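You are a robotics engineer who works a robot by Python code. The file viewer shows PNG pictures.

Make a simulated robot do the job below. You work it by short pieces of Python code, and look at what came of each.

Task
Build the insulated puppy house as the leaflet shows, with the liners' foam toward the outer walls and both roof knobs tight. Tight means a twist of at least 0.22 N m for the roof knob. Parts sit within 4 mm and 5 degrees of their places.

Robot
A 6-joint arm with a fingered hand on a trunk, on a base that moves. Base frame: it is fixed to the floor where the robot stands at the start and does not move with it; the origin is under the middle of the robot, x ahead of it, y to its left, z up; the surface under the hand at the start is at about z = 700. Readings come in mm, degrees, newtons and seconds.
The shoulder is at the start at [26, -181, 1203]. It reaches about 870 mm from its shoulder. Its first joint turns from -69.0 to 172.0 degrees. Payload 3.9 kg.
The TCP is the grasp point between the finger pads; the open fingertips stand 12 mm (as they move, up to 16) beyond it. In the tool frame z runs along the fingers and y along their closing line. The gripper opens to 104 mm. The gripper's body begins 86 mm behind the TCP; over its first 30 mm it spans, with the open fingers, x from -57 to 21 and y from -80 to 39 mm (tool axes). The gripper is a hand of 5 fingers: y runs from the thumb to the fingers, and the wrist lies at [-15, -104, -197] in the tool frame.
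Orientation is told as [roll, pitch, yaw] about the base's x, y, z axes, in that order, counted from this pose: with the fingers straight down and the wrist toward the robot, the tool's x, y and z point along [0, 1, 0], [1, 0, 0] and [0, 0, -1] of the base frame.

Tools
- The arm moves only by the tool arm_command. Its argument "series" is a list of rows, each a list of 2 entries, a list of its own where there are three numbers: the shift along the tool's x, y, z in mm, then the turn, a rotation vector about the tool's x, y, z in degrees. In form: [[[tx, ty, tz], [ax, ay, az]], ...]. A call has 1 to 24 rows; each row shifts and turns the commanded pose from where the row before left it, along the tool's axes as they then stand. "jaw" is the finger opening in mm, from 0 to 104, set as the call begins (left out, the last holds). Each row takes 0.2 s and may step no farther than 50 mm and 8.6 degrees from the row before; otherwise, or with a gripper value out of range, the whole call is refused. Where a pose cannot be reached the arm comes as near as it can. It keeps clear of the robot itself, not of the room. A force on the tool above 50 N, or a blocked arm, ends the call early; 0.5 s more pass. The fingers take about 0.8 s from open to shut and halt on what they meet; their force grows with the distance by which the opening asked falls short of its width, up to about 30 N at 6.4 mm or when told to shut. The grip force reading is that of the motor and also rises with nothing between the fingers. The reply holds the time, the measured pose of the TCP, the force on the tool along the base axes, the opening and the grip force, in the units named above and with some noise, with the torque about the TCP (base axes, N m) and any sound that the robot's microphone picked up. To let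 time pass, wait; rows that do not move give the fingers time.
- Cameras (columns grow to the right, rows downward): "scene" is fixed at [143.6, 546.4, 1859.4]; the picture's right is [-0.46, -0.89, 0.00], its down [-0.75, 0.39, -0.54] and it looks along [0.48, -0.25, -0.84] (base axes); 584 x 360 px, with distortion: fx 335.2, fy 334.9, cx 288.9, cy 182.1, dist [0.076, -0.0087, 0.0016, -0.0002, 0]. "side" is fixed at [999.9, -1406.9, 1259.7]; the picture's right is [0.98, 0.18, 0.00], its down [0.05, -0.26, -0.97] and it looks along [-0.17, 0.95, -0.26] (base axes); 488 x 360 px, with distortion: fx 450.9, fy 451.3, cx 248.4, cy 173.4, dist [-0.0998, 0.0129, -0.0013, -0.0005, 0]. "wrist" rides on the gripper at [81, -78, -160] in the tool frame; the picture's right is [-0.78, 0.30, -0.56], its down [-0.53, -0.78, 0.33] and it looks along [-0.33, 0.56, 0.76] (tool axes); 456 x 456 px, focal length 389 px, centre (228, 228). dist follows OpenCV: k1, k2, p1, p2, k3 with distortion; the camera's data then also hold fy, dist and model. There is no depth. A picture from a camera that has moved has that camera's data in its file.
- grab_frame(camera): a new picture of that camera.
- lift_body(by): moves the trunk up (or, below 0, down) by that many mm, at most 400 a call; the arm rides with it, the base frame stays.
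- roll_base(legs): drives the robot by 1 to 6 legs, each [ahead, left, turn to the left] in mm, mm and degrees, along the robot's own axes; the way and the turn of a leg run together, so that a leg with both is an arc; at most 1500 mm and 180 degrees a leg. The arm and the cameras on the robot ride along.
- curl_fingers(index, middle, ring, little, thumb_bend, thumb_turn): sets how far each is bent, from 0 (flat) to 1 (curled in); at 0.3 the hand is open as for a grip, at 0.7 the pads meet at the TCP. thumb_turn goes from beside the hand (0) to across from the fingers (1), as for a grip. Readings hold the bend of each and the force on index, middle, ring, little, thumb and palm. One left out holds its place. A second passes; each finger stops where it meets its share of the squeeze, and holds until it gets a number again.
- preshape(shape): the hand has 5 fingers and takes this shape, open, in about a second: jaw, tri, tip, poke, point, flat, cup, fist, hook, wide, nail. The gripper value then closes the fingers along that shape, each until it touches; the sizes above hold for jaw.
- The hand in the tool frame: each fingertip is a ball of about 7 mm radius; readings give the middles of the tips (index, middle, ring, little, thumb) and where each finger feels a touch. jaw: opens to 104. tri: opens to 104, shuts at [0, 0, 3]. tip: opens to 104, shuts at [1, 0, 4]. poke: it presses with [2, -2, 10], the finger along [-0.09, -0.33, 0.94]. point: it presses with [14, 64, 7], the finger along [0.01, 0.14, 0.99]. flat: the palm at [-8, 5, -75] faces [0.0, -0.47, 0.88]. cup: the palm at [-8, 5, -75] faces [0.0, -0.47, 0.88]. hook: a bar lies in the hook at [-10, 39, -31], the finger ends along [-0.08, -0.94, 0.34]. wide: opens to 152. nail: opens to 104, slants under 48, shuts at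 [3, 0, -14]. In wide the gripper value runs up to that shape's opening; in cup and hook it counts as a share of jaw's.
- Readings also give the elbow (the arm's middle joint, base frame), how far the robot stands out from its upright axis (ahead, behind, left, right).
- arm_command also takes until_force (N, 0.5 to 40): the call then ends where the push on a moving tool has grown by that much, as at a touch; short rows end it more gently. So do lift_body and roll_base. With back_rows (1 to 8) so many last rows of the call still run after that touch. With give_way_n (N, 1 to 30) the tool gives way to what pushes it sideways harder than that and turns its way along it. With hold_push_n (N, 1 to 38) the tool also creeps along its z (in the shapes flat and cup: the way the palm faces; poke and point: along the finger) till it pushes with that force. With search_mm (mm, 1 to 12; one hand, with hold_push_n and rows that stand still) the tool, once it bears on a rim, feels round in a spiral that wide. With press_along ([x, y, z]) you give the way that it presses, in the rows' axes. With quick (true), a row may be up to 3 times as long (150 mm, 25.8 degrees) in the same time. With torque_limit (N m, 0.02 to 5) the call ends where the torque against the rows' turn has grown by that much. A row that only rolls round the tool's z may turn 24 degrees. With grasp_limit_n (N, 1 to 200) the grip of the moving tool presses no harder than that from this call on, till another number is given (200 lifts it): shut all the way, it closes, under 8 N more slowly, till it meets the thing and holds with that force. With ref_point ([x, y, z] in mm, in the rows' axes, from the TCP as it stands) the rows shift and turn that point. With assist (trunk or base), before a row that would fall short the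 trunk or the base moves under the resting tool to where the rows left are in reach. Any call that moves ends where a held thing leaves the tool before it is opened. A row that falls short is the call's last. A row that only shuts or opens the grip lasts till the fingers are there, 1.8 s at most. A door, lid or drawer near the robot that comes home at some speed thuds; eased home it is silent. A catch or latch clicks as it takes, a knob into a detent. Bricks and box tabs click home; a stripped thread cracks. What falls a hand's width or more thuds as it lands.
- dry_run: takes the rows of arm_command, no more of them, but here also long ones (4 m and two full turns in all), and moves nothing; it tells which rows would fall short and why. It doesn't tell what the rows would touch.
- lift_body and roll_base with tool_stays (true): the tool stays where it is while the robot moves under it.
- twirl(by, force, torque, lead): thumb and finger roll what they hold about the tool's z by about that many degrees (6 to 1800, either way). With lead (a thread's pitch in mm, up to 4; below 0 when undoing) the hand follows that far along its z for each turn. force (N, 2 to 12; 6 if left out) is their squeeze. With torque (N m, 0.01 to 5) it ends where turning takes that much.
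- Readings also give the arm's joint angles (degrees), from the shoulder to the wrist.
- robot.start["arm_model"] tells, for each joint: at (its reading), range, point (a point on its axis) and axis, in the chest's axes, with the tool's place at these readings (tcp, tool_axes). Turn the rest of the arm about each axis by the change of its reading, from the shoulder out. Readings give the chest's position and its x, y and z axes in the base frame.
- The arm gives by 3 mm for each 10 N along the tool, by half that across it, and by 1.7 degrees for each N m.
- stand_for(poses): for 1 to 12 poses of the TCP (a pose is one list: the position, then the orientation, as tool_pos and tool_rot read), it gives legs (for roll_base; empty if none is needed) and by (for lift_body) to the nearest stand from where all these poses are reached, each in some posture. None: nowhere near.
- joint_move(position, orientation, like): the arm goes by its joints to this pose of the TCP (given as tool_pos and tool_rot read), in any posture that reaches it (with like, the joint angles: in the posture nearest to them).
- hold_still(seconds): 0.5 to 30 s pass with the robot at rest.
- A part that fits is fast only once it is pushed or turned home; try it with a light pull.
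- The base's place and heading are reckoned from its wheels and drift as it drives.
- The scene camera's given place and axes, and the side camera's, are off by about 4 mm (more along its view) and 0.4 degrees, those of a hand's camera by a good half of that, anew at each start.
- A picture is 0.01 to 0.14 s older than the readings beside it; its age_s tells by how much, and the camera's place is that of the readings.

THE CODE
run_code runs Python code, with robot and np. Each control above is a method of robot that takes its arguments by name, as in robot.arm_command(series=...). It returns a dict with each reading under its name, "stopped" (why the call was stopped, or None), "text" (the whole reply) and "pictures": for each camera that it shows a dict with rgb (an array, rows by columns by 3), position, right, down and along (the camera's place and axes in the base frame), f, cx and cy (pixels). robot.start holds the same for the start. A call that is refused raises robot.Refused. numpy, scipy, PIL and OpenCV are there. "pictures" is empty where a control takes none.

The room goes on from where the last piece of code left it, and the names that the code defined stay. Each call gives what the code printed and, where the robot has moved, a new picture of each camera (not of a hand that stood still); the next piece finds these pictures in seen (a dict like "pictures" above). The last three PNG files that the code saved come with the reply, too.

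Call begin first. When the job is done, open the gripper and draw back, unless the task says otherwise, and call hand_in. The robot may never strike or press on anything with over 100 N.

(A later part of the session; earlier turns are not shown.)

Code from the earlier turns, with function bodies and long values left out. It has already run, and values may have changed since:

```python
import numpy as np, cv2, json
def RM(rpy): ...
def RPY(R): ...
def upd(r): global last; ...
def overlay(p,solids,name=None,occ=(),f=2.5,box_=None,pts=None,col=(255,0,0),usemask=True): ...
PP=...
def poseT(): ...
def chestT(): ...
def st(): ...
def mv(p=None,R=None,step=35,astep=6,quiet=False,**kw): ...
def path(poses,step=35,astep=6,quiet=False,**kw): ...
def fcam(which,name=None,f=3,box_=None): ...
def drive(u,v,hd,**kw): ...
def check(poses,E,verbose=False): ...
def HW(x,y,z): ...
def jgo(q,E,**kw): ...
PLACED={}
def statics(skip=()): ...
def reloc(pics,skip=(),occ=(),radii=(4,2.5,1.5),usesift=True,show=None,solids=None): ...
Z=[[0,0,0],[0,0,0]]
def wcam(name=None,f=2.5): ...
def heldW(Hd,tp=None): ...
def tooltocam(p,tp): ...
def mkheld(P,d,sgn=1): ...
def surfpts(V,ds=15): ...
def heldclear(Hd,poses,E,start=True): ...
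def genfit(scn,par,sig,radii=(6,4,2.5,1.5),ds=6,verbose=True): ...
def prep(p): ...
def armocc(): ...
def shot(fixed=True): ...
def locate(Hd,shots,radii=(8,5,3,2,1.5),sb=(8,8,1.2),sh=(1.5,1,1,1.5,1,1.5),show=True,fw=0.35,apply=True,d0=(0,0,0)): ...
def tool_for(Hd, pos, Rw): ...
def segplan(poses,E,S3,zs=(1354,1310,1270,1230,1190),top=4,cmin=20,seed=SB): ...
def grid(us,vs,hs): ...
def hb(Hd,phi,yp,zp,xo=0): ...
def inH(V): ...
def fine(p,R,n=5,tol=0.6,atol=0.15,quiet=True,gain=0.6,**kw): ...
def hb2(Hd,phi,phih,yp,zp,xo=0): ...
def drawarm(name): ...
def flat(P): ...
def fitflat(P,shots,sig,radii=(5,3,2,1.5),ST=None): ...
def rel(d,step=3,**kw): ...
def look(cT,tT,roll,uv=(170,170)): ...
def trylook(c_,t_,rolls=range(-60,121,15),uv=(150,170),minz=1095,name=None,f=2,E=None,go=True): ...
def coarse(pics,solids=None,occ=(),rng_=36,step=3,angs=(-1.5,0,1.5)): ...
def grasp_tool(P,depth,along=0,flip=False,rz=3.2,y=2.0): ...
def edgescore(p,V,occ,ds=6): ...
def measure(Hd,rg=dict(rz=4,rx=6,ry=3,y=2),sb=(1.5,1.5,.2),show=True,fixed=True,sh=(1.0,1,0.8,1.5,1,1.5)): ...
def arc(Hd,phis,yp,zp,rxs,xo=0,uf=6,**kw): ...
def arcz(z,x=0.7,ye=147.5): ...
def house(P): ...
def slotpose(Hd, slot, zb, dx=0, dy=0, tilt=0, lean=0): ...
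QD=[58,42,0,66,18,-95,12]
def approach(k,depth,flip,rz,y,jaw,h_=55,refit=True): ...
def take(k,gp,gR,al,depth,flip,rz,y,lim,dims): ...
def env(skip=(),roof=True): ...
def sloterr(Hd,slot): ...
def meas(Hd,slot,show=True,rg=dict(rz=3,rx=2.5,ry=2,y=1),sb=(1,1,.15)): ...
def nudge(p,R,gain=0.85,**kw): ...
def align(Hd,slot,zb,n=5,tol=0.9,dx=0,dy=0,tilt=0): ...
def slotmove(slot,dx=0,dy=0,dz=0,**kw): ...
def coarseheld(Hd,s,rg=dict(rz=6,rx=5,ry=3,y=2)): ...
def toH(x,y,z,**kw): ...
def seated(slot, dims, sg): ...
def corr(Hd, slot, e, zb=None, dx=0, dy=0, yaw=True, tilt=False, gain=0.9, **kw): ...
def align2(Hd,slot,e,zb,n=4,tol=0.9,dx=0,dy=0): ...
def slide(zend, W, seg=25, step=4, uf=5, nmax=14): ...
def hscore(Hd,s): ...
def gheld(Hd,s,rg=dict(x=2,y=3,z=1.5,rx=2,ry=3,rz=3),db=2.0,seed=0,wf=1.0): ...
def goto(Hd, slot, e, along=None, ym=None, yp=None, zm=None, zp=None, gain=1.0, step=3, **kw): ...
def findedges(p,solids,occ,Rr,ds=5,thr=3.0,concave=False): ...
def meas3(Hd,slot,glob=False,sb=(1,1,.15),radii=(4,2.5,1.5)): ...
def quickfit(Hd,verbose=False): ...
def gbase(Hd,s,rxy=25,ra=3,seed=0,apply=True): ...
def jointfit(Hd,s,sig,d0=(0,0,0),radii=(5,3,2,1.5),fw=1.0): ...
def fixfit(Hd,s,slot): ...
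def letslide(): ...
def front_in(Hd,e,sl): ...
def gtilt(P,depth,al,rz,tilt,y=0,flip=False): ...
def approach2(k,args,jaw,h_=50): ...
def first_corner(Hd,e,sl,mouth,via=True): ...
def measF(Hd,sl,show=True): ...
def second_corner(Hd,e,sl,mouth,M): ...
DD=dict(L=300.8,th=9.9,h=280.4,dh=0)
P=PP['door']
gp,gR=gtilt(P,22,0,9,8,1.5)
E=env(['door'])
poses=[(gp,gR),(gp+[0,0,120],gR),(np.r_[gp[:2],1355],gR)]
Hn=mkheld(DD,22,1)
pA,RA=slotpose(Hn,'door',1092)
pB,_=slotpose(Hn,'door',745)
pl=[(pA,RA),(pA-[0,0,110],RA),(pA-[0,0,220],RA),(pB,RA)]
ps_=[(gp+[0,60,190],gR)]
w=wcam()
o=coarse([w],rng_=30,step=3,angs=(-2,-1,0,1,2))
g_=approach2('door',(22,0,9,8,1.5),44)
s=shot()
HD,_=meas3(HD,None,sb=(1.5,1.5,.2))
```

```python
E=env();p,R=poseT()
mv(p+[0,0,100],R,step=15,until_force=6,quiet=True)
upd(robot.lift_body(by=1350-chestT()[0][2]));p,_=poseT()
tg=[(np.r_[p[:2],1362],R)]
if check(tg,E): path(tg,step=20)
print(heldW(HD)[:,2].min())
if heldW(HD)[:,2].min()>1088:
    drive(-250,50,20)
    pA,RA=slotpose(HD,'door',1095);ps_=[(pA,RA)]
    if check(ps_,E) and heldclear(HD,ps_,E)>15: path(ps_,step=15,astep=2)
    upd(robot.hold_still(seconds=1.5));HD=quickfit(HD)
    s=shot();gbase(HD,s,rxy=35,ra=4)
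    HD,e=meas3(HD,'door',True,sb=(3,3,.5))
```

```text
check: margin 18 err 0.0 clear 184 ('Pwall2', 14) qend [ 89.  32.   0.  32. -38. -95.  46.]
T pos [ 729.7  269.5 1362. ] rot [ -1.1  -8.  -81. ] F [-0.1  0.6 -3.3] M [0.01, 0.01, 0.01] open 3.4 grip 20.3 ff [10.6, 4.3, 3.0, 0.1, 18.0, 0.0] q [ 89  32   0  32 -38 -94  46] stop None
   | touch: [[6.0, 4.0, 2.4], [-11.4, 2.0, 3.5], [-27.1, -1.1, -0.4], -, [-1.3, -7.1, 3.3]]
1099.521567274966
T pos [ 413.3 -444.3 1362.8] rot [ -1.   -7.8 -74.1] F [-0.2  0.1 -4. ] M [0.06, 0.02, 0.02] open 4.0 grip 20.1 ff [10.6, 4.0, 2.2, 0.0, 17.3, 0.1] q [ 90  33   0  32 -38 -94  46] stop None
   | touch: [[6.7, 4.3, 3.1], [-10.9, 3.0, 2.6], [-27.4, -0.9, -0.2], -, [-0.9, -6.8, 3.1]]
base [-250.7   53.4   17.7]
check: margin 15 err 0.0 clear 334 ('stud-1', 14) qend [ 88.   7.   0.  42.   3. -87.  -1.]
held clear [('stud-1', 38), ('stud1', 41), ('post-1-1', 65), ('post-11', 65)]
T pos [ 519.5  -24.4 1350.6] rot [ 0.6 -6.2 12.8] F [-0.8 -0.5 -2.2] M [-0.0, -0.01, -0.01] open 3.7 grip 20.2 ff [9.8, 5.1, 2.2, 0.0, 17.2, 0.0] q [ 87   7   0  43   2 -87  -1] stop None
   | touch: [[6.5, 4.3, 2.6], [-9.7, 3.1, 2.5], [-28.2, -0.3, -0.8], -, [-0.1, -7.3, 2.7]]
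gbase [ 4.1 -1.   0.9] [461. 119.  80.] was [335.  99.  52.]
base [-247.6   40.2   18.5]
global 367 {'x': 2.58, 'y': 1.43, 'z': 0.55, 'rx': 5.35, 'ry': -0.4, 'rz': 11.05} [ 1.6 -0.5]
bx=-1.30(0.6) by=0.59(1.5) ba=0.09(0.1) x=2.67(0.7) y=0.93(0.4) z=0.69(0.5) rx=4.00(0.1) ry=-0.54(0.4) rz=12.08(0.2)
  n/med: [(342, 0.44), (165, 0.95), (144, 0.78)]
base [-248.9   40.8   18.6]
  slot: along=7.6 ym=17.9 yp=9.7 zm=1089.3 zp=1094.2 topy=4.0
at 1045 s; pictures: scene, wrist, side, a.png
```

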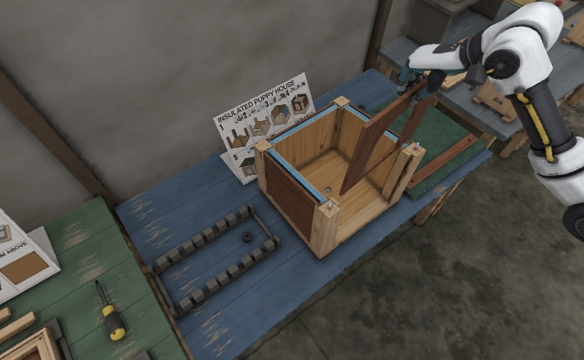

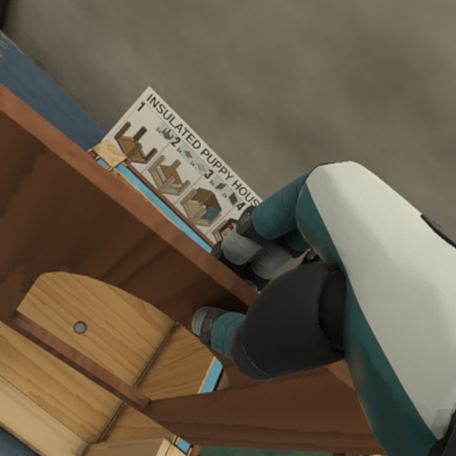

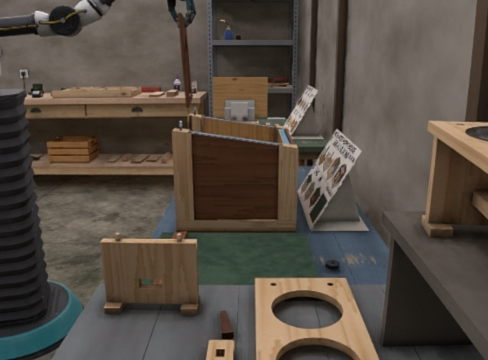

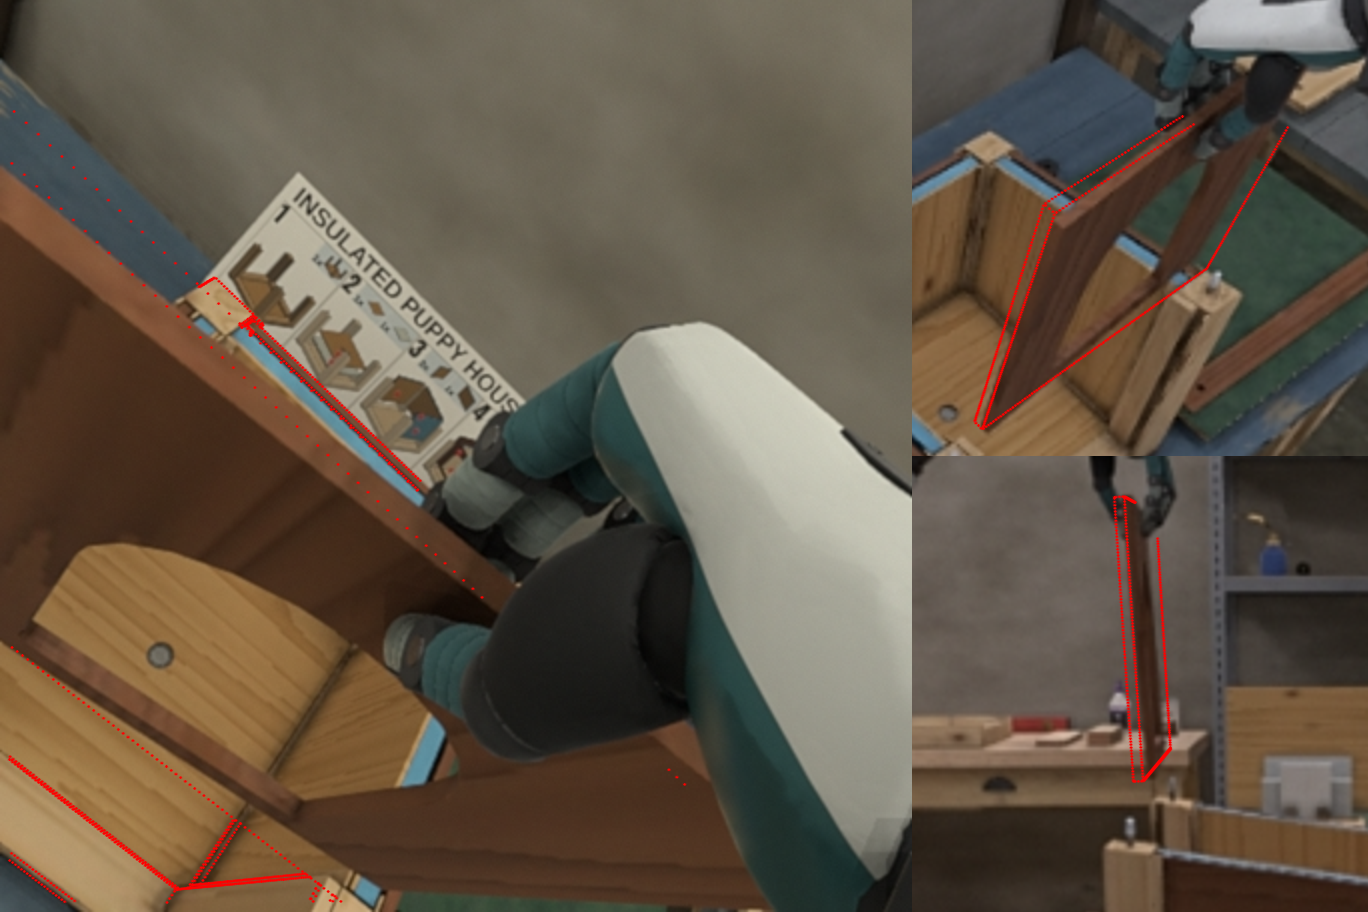

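```python
upd(robot.hold_still(seconds=1.5))
HD.update(rz=8,rx=5,x=1.5,y=0.5)
s=shot();HD=gheld(HD,s,db=8,rg=dict(x=2,y=3,z=2,rx=3,ry=3,rz=6))
gbase(HD,s,rxy=15,ra=2)
HD,e=meas3(HD,'door',True,sb=(3,3,.5));q,e2=measF(HD,'door',show=False)
```

```text
global 696 {'x': 2.27, 'y': 0.63, 'z': 0.32, 'rx': 3.12, 'ry': -1.41, 'rz': 7.64} [-0.5  3.1]
gbase [-0.4  1.5 -0. ] [645. 229. 156.] was [640. 218. 156.]
base [-249.3   42.3   18.6]
global 733 {'x': 2.42, 'y': 0.13, 'z': 0.17, 'rx': 3.05, 'ry': -1.19, 'rz': 7.75} [-0.1  1. ]
bx=-0.09(0.5) by=1.56(1.3) ba=-0.12(0.1) x=2.96(0.6) y=0.37(0.2) z=0.45(0.4) rx=3.07(0.1) ry=-1.44(0.1) rz=7.92(0.1)
  n/med: [(568, 0.45), (205, 0.26), (198, 0.44)]
base [-249.4   43.9   18.5]
  slot: along=5.3 ym=31.9 yp=3.0 zm=1092.6 zp=1091.6 topy=2.3
x=4.88(0.7) y=-0.08(0.2) z=-1.02(0.5) rx=3.04(0.1) ry=-1.12(0.2) rz=8.07(0.1)
  n/med: [(204, 0.14), (196, 0.2)]
  slot: along=8.5 ym=30.4 yp=2.2 zm=1093.2 zp=1093.9 topy=1.3
at 1047 s; pictures: scene, wrist, side, a.png
```

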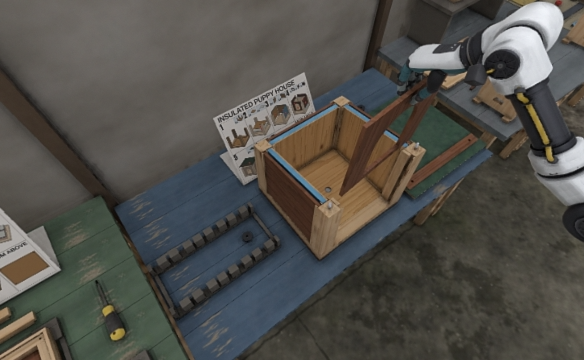

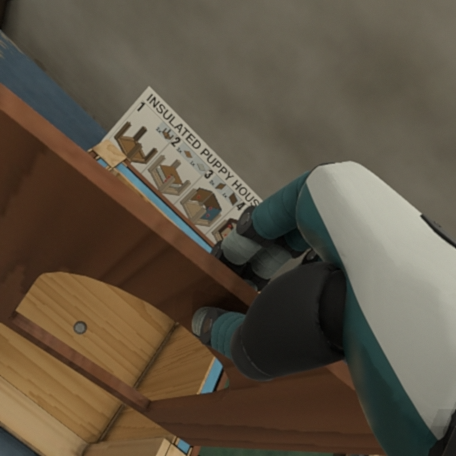

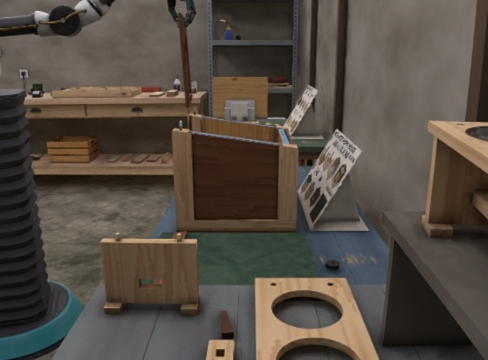

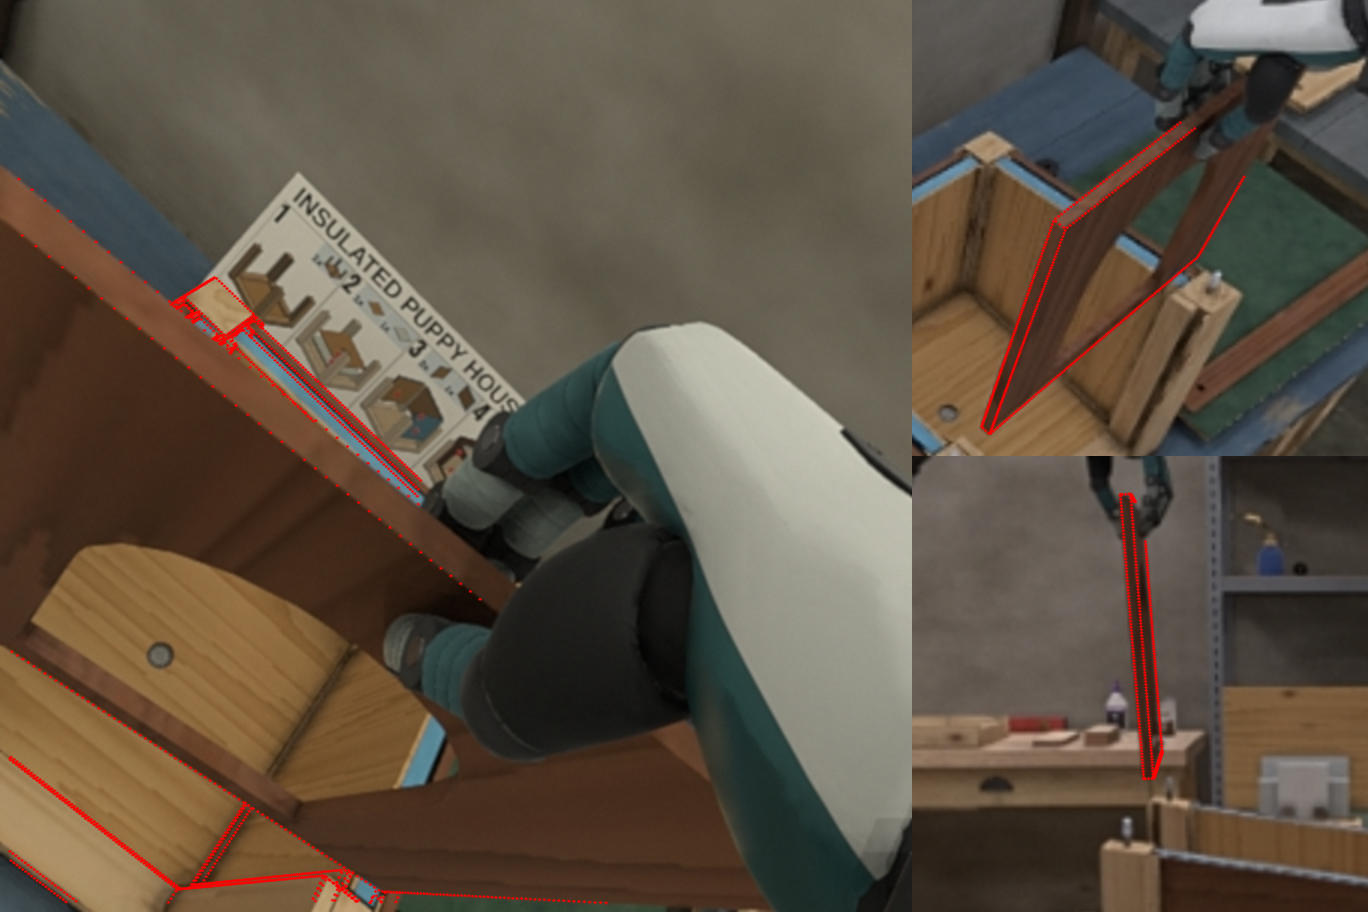

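```python
sl='door';HD['rx']=1.5
nudge(*slotpose(HD,sl,1078),until_force=4);upd(robot.hold_still(seconds=1.0))
s=shot();HD=gheld(HD,s,db=3,rg=dict(x=2,y=3,z=2,rx=3,ry=3,rz=5))
HD,e=meas3(HD,sl,sb=(2,2,.3));q,e2=measF(HD,sl,show=False)
```

```text
global 692 {'x': 4.65, 'y': 1.0, 'z': 1.48, 'rx': 1.89, 'ry': -1.57, 'rz': 8.09} [ 0.9 -2.8]
bx=0.12(0.5) by=1.33(1.0) ba=-0.09(0.1) x=4.39(0.6) y=1.05(0.2) z=1.18(0.4) rx=1.92(0.1) ry=-1.86(0.1) rz=8.10(0.1)
  n/med: [(820, 0.31), (206, 0.29), (195, 0.19)]
base [-249.3   45.2   18.4]
  slot: along=-0.3 ym=-1.1 yp=-2.6 zm=1078.1 zp=1075.5 topy=0.5
x=4.33(0.5) y=1.16(0.2) z=-0.04(0.3) rx=1.91(0.1) ry=-1.60(0.1) rz=8.05(0.1)
  n/med: [(204, 0.1), (194, 0.22)]
  slot: along=0.8 ym=-0.9 yp=-2.6 zm=1078.6 zp=1077.4 topy=0.6
at 1050 s; pictures: scene, wrist, side, a.png
```

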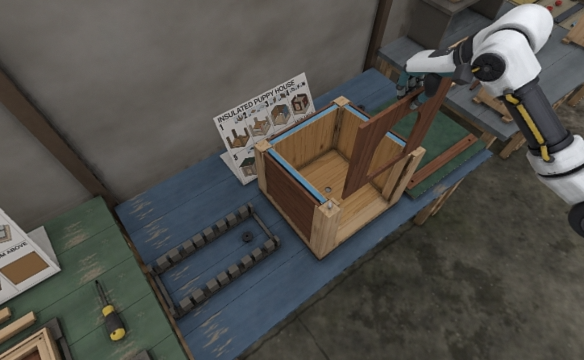

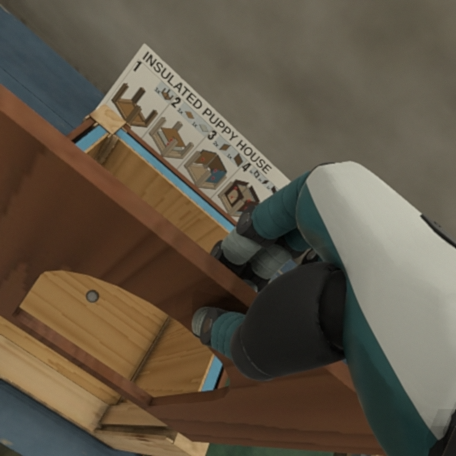

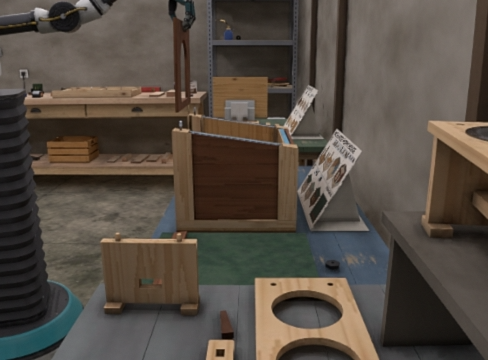

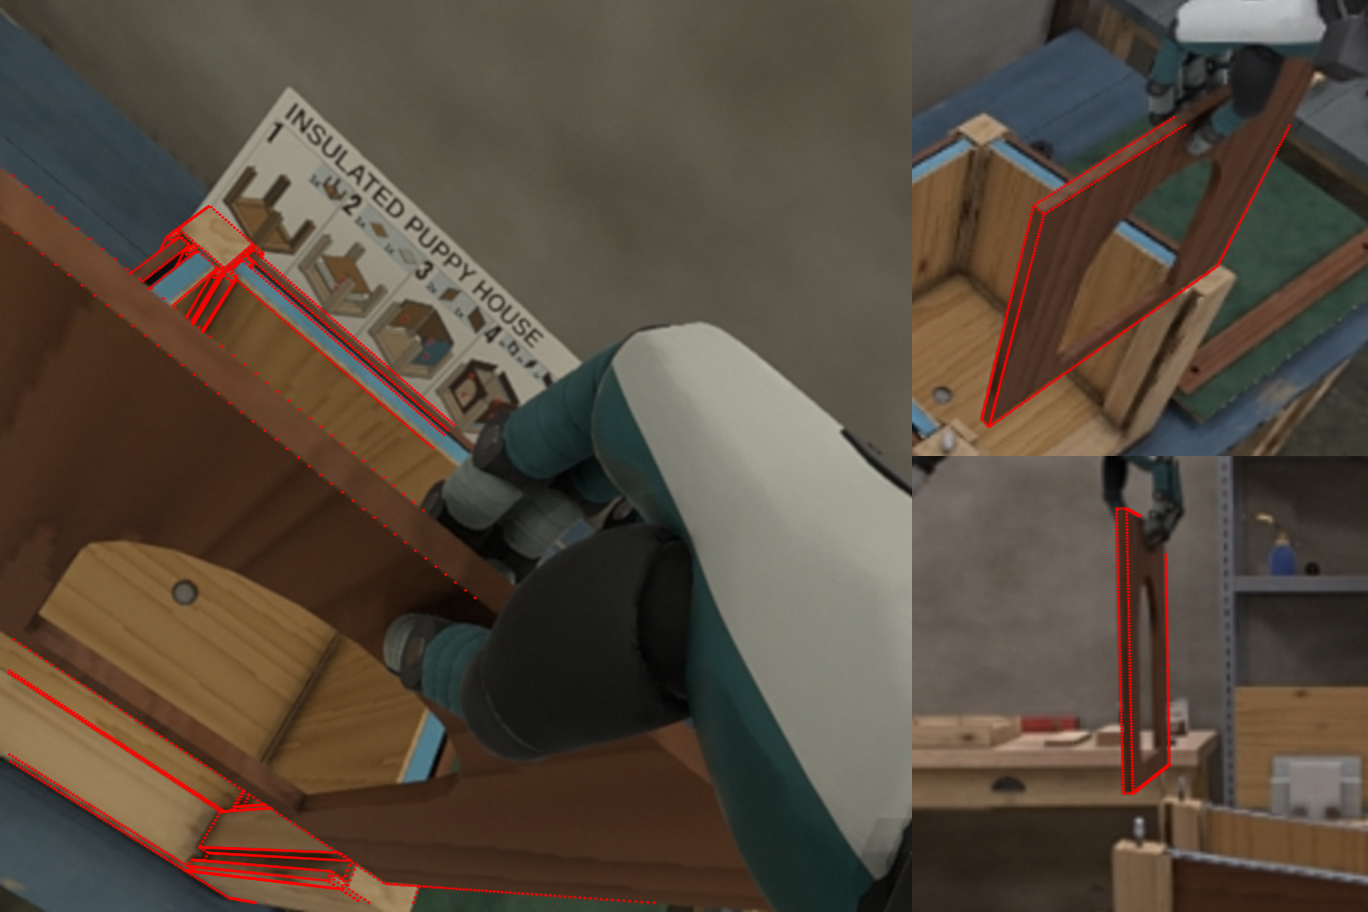

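```python
mouth=1028.8
goto(HD,sl,e,along=3,ym=0,yp=0,zm=mouth+8,zp=mouth+22,gain=.9,step=4,until_force=4);upd(robot.hold_still(seconds=0.6));HD,e=measF(HD,sl)
for i in range(4):
    if abs(e['ym'])<1.0 and 0.5<e['along']<5 and abs(e['yp'])<3: break
    goto(HD,sl,e,along=2.5,ym=0,yp=0,zm=mouth+5,zp=mouth+20,gain=0.7,until_force=4);upd(robot.hold_still(seconds=0.6));HD,e=measF(HD,sl)
goto(HD,sl,e,along=2,ym=0,yp=0,zm=mouth-8,zp=mouth+7,gain=.6,step=2,until_force=2.5)
HD,e=measF(HD,sl)
```

```text
x=3.29(0.5) y=0.92(0.2) z=1.96(0.3) rx=2.21(0.1) ry=-1.55(0.1) rz=8.06(0.1)
  n/med: [(207, 0.15), (210, 0.22)]
  slot: along=2.8 ym=-1.3 yp=-0.3 zm=1037.0 zp=1052.1 topy=1.7
x=3.86(0.5) y=-0.22(0.2) z=-0.48(0.4) rx=2.18(0.1) ry=-1.64(0.1) rz=8.04(0.1)
  n/med: [(208, 0.12), (211, 0.25)]
  slot: along=2.6 ym=-1.0 yp=-0.2 zm=1034.2 zp=1048.8 topy=1.7
x=4.42(0.5) y=0.67(0.2) z=-0.79(0.4) rx=1.74(0.1) ry=-2.16(0.2) rz=9.56(0.1)
  n/med: [(207, 0.13), (200, 0.23)]
  slot: along=1.5 ym=-0.6 yp=7.2 zm=1021.1 zp=1034.1 topy=4.1
at 1058 s; pictures: scene, wrist, side, a.png
```

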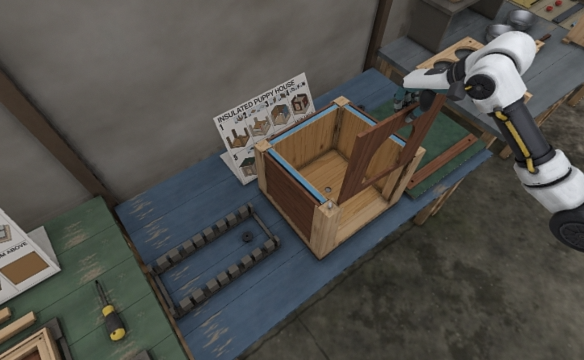

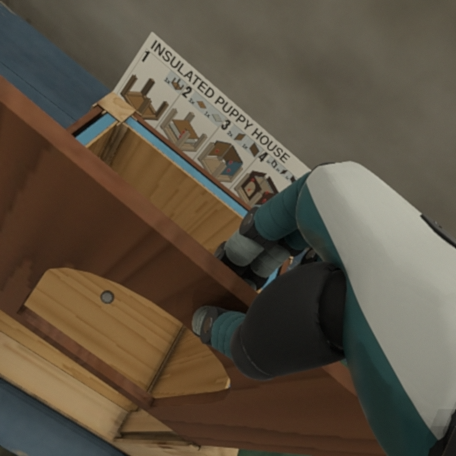

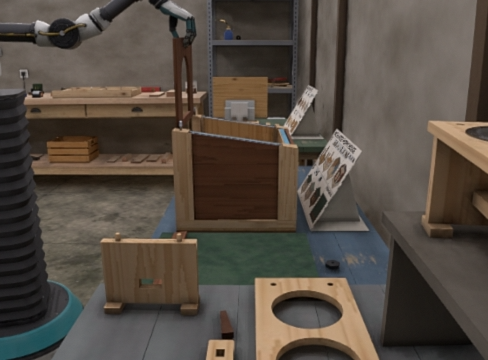

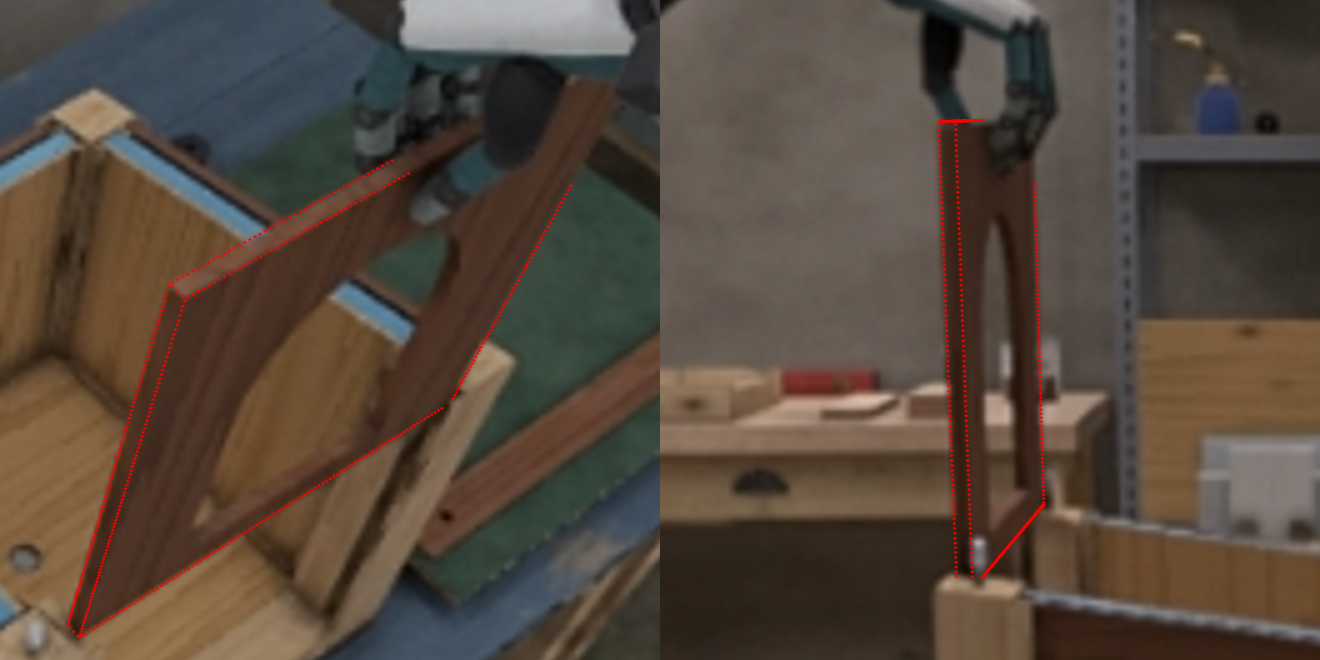

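```python
HD,e=second_corner(HD,e,sl,mouth,measF);st()
```

```text
x=1.97(0.6) y=0.57(0.3) z=1.55(0.4) rx=1.68(0.1) ry=-1.36(0.2) rz=9.80(0.1)
  n/med: [(217, 0.17), (171, 0.28)]
  slot: along=0.1 ym=-0.3 yp=2.4 zm=1016.5 zp=1035.5 topy=1.4
x=3.77(0.6) y=0.77(0.2) z=-0.95(0.4) rx=1.70(0.1) ry=-1.32(0.2) rz=9.77(0.1)
  n/med: [(212, 0.14), (182, 0.24)]
  slot: along=0.5 ym=-0.7 yp=-0.7 zm=1022.0 zp=1037.5 topy=-0.2
x=4.83(0.5) y=1.04(0.2) z=-0.57(0.5) rx=1.81(0.1) ry=-1.42(0.2) rz=10.03(0.1)
  n/med: [(204, 0.13), (184, 0.23)]
  slot: along=-0.1 ym=-0.7 yp=0.0 zm=1016.6 zp=1020.2 topy=1.4
T pos [ 519.   -32.4 1276. ] rot [ 2.  -1.7 10.1] F [ 0.2 -0.6 -2.9] M [0.02, -0.03, -0.01] open 4.4 grip 19.5 ff [10.8, 5.3, 2.0, 0.0, 18.6, 0.1] q [ 79   8   0  47   2 -87   2] stop None
   | mean force: [0.12, 0.21, -2.99]
   | touch: [[5.0, 4.8, 3.5], [-8.7, 1.8, 3.0], [-27.0, -1.0, 0.2], -, [-0.9, -6.5, 3.6]]
at 1063 s; pictures: scene, wrist, side, a.png
```

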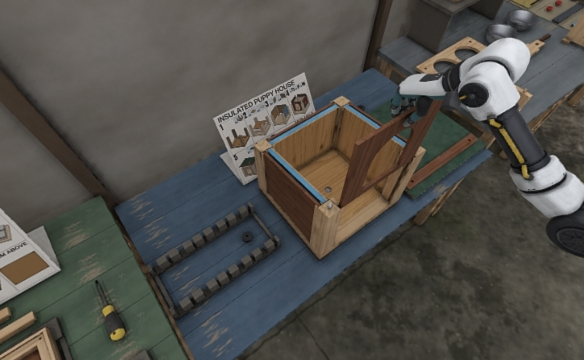

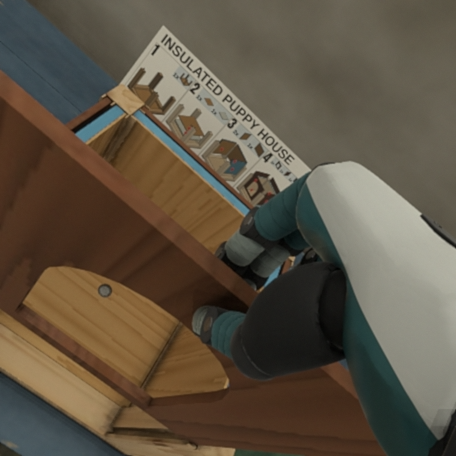

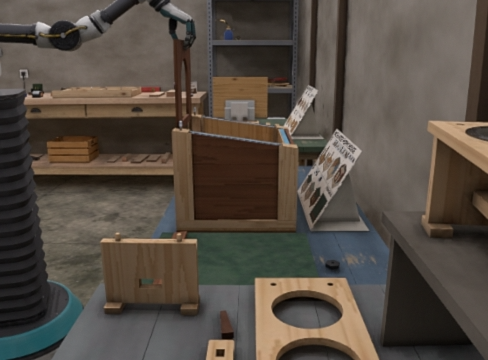

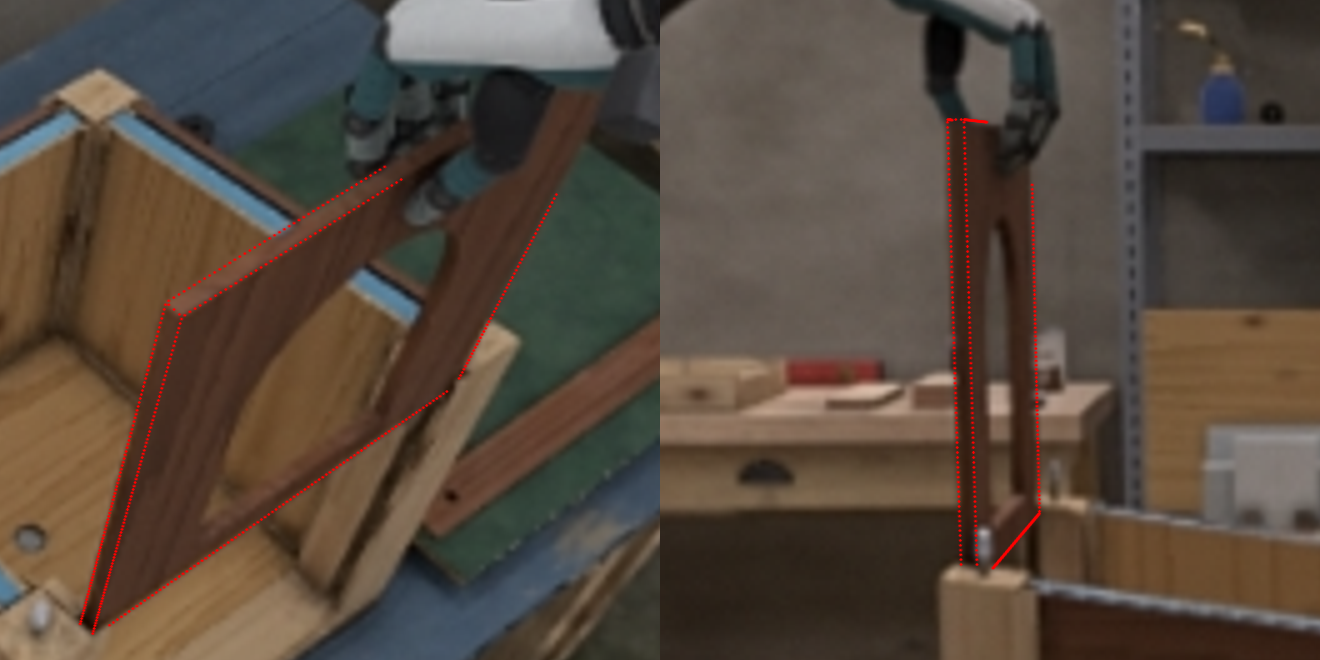

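```python
p,R=poseT();zs_=p[2]-(e['zm']+e['zp'])/2+745;print(zs_)
if check([(np.r_[p[:2],zs_-4],R)],env()):
    slotmove(sl,dx=2.5,dy=-1.0,dz=-20,step=2,until_force=4)
    slide(zs_+10,3.0,seg=32)
    F=rel([0,0,-18],step=1.5,until_force=5);print(heldW(HD)[:4,2])
```

```text
1002.6063563604416
check: margin 28 err 0.0 clear 84 ('post-1-1', 14) qend [ 55.   8.   0.  43.   5. -59.   3.]
H [-178.2   -3.7 1256.6] rot [ 2.  -1.7 10.1] F [ 0.  -0.3 -3. ] M [0.06, -0.04, 0.03] op 3.9 ff [9.9, 5.3, 2.6, 0.0, 18.0, 0.0] 
H [-179.    -3.1 1224.3] rot [ 2.  -1.8 10. ] F [-0.   0.2 -3. ] M [-0.0, -0.03, -0.01] op 3.8 ff [10.2, 4.8, 1.8, 0.0, 17.2, 0.0] 
H [-179.1   -3.8 1192.5] rot [ 2.  -1.8 10. ] F [-0.2  0.  -2.6] M [0.01, -0.01, -0.02] op 3.7 ff [10.3, 4.8, 2.0, 0.0, 17.3, 0.0] 
H [-179.4   -4.  1160.2] rot [ 2.  -1.7 10. ] F [-0.3 -0.  -2.6] M [0.01, -0.01, -0.05] op 3.2 ff [10.2, 4.7, 2.1, 0.0, 17.2, 0.0] 
H [-180.2   -2.1 1127.7] rot [ 2.  -1.8  9.9] F [ 0.1 -0.2 -2.9] M [0.02, -0.01, 0.02] op 3.2 ff [10.0, 4.7, 2.0, 0.0, 17.1, 0.1] 
H [-178.4   -3.8 1095.5] rot [ 2.1 -1.7 10. ] F [-0.1 -0.  -2.8] M [-0.02, -0.03, 0.0] op 3.4 ff [10.4, 4.7, 1.7, 0.0, 17.1, 0.0] 
H [-179.    -1.8 1065.8] rot [ 2.1 -1.7 10. ] F [-1.2 -0.7 -2. ] M [0.02, 0.03, -0.05] op 3.4 ff [10.3, 4.5, 1.7, 0.1, 17.7, 0.0] 
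H [-179.2   -4.2 1031.7] rot [ 2.1 -1.7 10. ] F [ 0.4  0.3 -2.6] M [0.03, 0.02, -0.06] op 3.3 ff [10.3, 4.5, 2.0, 0.0, 17.2, 0.0] 
H [-181.1   -3.5 1013.7] rot [ 2.1 -1.7 10. ] F [-0.2 -0.2 -2.5] M [0.03, -0.01, 0.01] op 3.2 ff [10.2, 4.5, 1.9, 0.0, 17.1, 0.0] 
H [-180.1   -2.8 1005.7] rot [ 2.1 -1.7 10. ] F [-0.1 -1.4 -0.7] M [0.03, 0.03, 0.05] op 3.3 ff [10.4, 4.5, 2.0, 0.0, 17.4, 0.1] stopped in row 9: the force on the tool 
[746.1 750.2 750.2 746. ]
at 1087 s; pictures: scene, wrist, side
```

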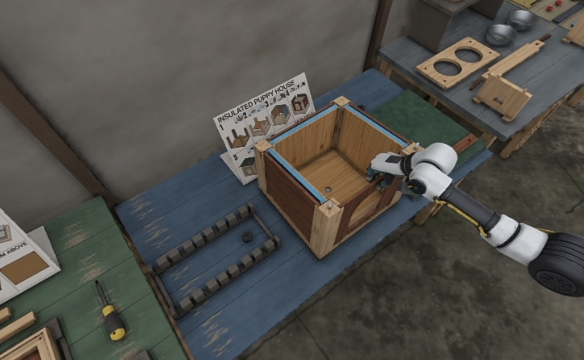

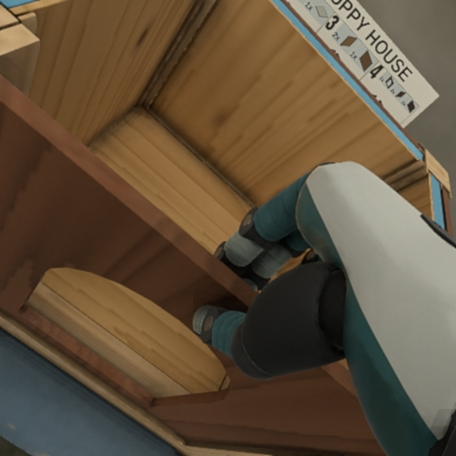

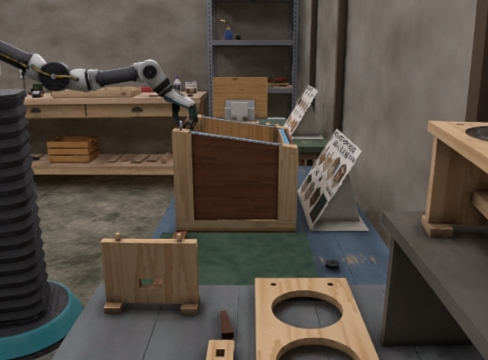

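```python
upd(robot.arm_command(series=[Z]*3,jaw=22));upd(robot.arm_command(series=[Z]*3,jaw=46))
rel([0,0,60],step=10,until_force=4);PLACED['door']=seated('door',DD,1);HD=None
p,R=poseT();tg=[(np.array([440,-40,1200.]),RM([0,3,10]))]
if check(tg,env()): path(tg)
upd(robot.hold_still(seconds=0.6));w=wcam();reloc([w],show='b.png')
sc=fcam('scene');overlay(sc,statics(),'c.png',f=5,box_=(240,85,440,270));
```

```text
H [-180.7   -3.3 1064. ] rot [ 2.1 -1.7 10. ] F [-0.2 -0.4  0.5] M [-0.05, 0.02, -0.04] op 44.5 ff [0.0, 0.0, 0.0, 0.1, 0.0, 0.0] 
check: margin 13 err 0.0 clear 72 ('Pdoor', 14) qend [  59.    7.    0.   77.    2. -102.    4.]
T pos [ 441.1  -38.5 1196.1] rot [0.  2.9 9.8] F [-0.2 -0.5 -0.7] M [0.01, 0.02, -0.03] open 45.0 grip 0.1 ff [0.1, 0.0, 0.0, 0.0, 0.0, 0.1] q [  58    7    0   77    2 -101    4] stop None
sift [0.65, 3.72, -0.05] n 178 inl 154
x=-0.40(0.5) y=2.43(1.0) a=-0.02(0.1)
  n/med: [(792, 0.45)]
base [-249.7   47.7   18.3]
at 1095 s; pictures: scene, wrist, side, b.png, c.png
```

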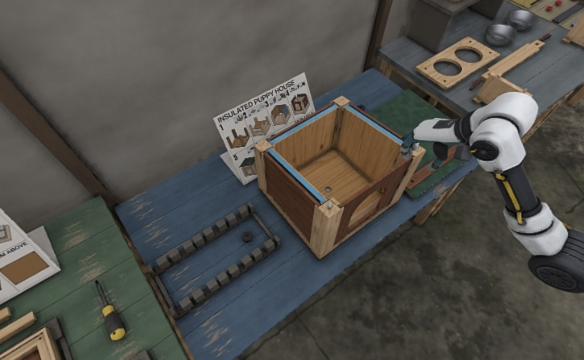

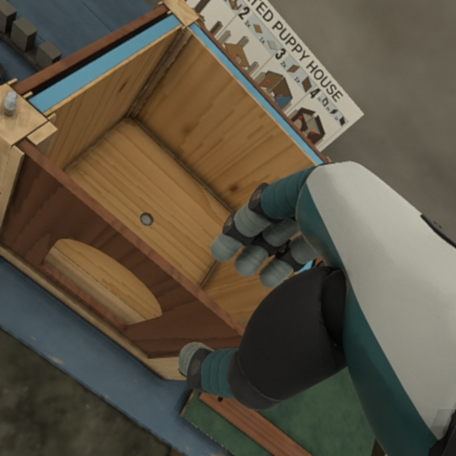

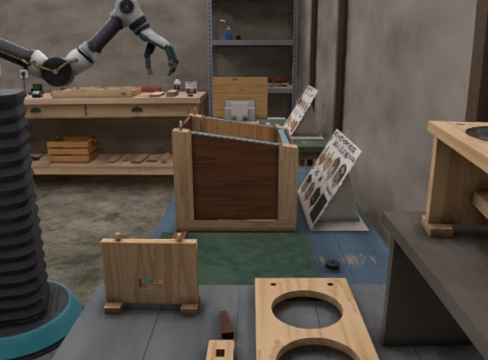

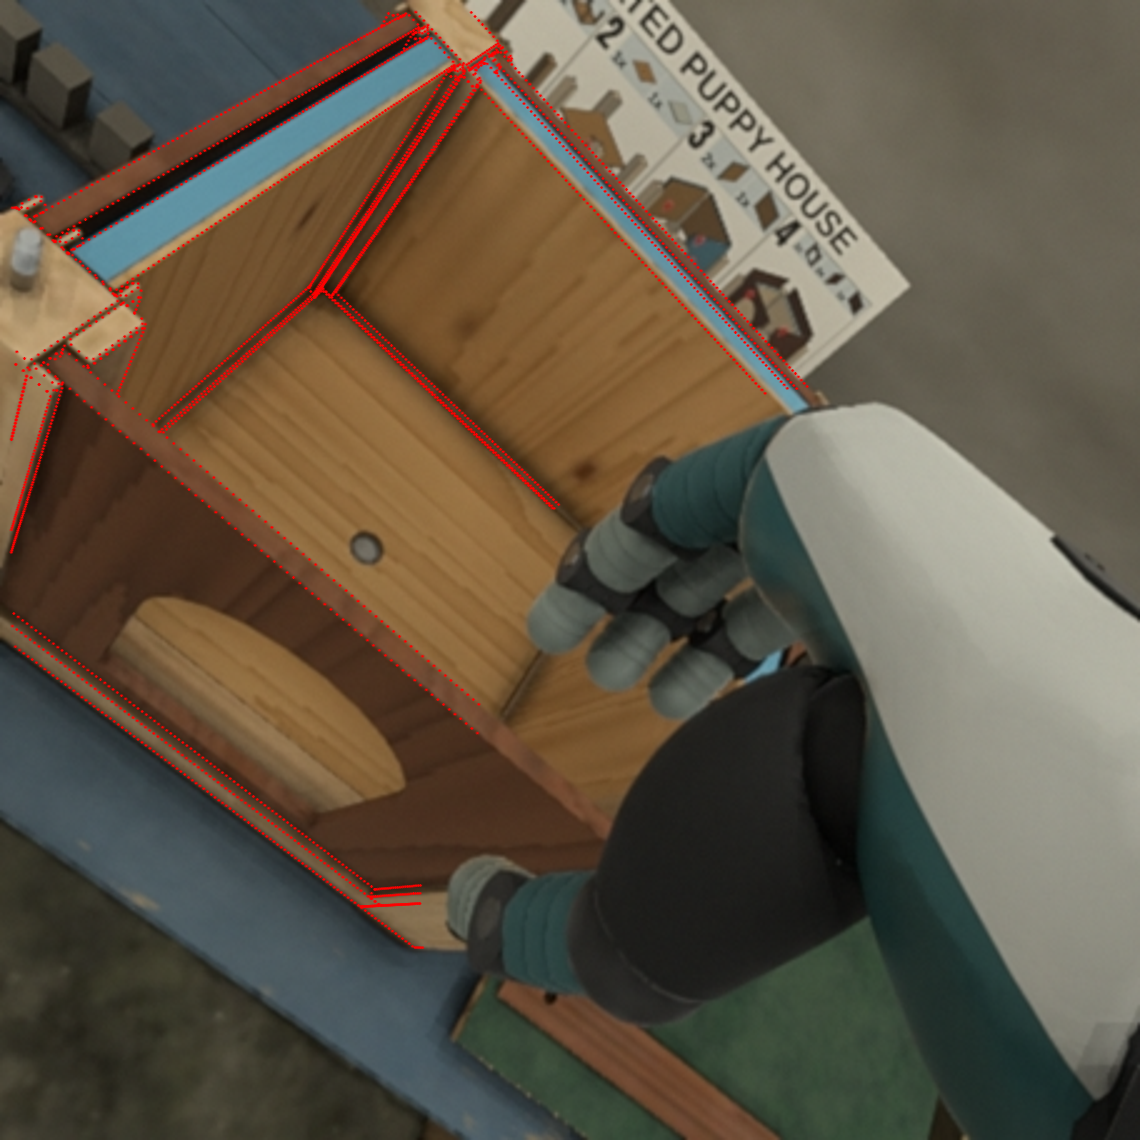

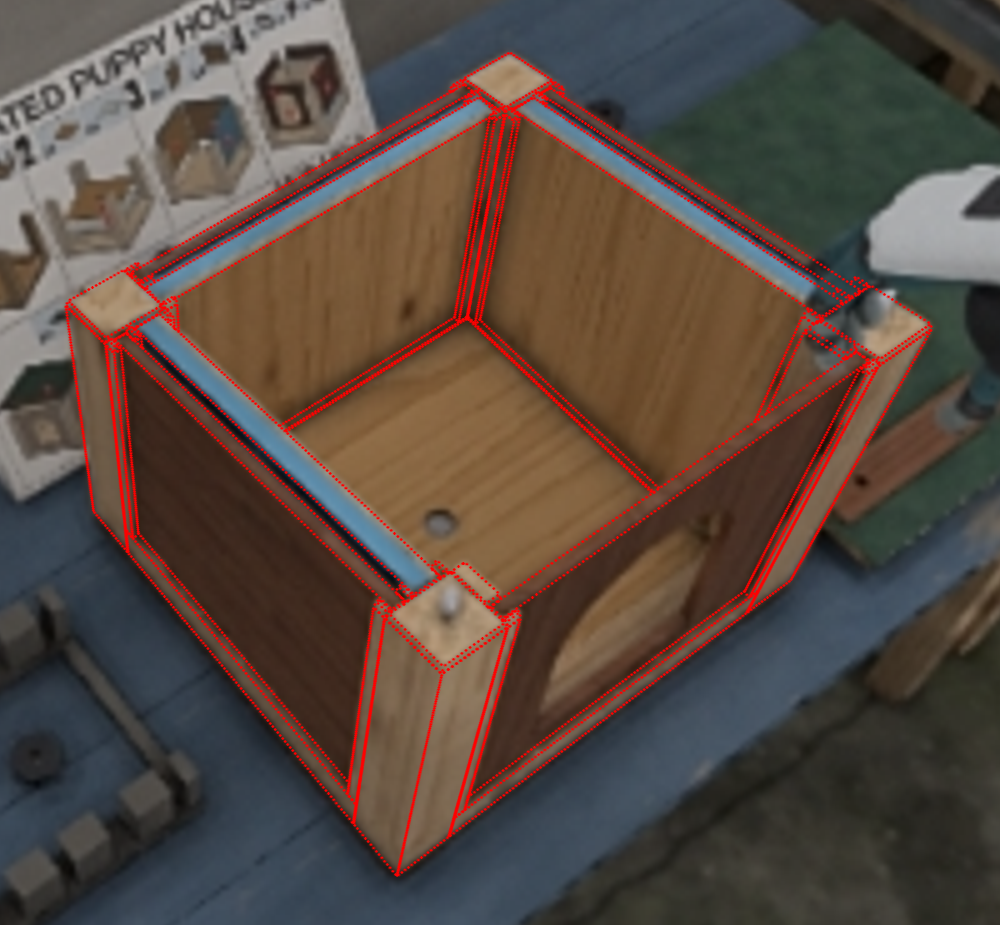

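```python
SL=HW(-166,176,1045);SR=HW(-166,-176,1045);print(SL,SR)
w1=trylook(SR+[-170,20,110],SR,uv=(120,200),minz=980,name='g0',rolls=range(-90,121,15))
w2=trylook(SL+[-170,-10,110],SL,uv=(120,200),minz=980,name='g1',rolls=range(-90,121,15))
```

```text
[ 530.7  151.7 1045. ] [ 532.  -200.3 1045. ]
look [ 362.  -180.3 1155. ] roll -90 margin 14 tcp [ 551.  -209.  1113.8]
look [ 360.7  141.7 1155. ] roll -30 margin 16 tcp [ 533.5   89.1 1079.9]
at 1103 s; pictures: scene, wrist, side, g0.png, g1.png
```

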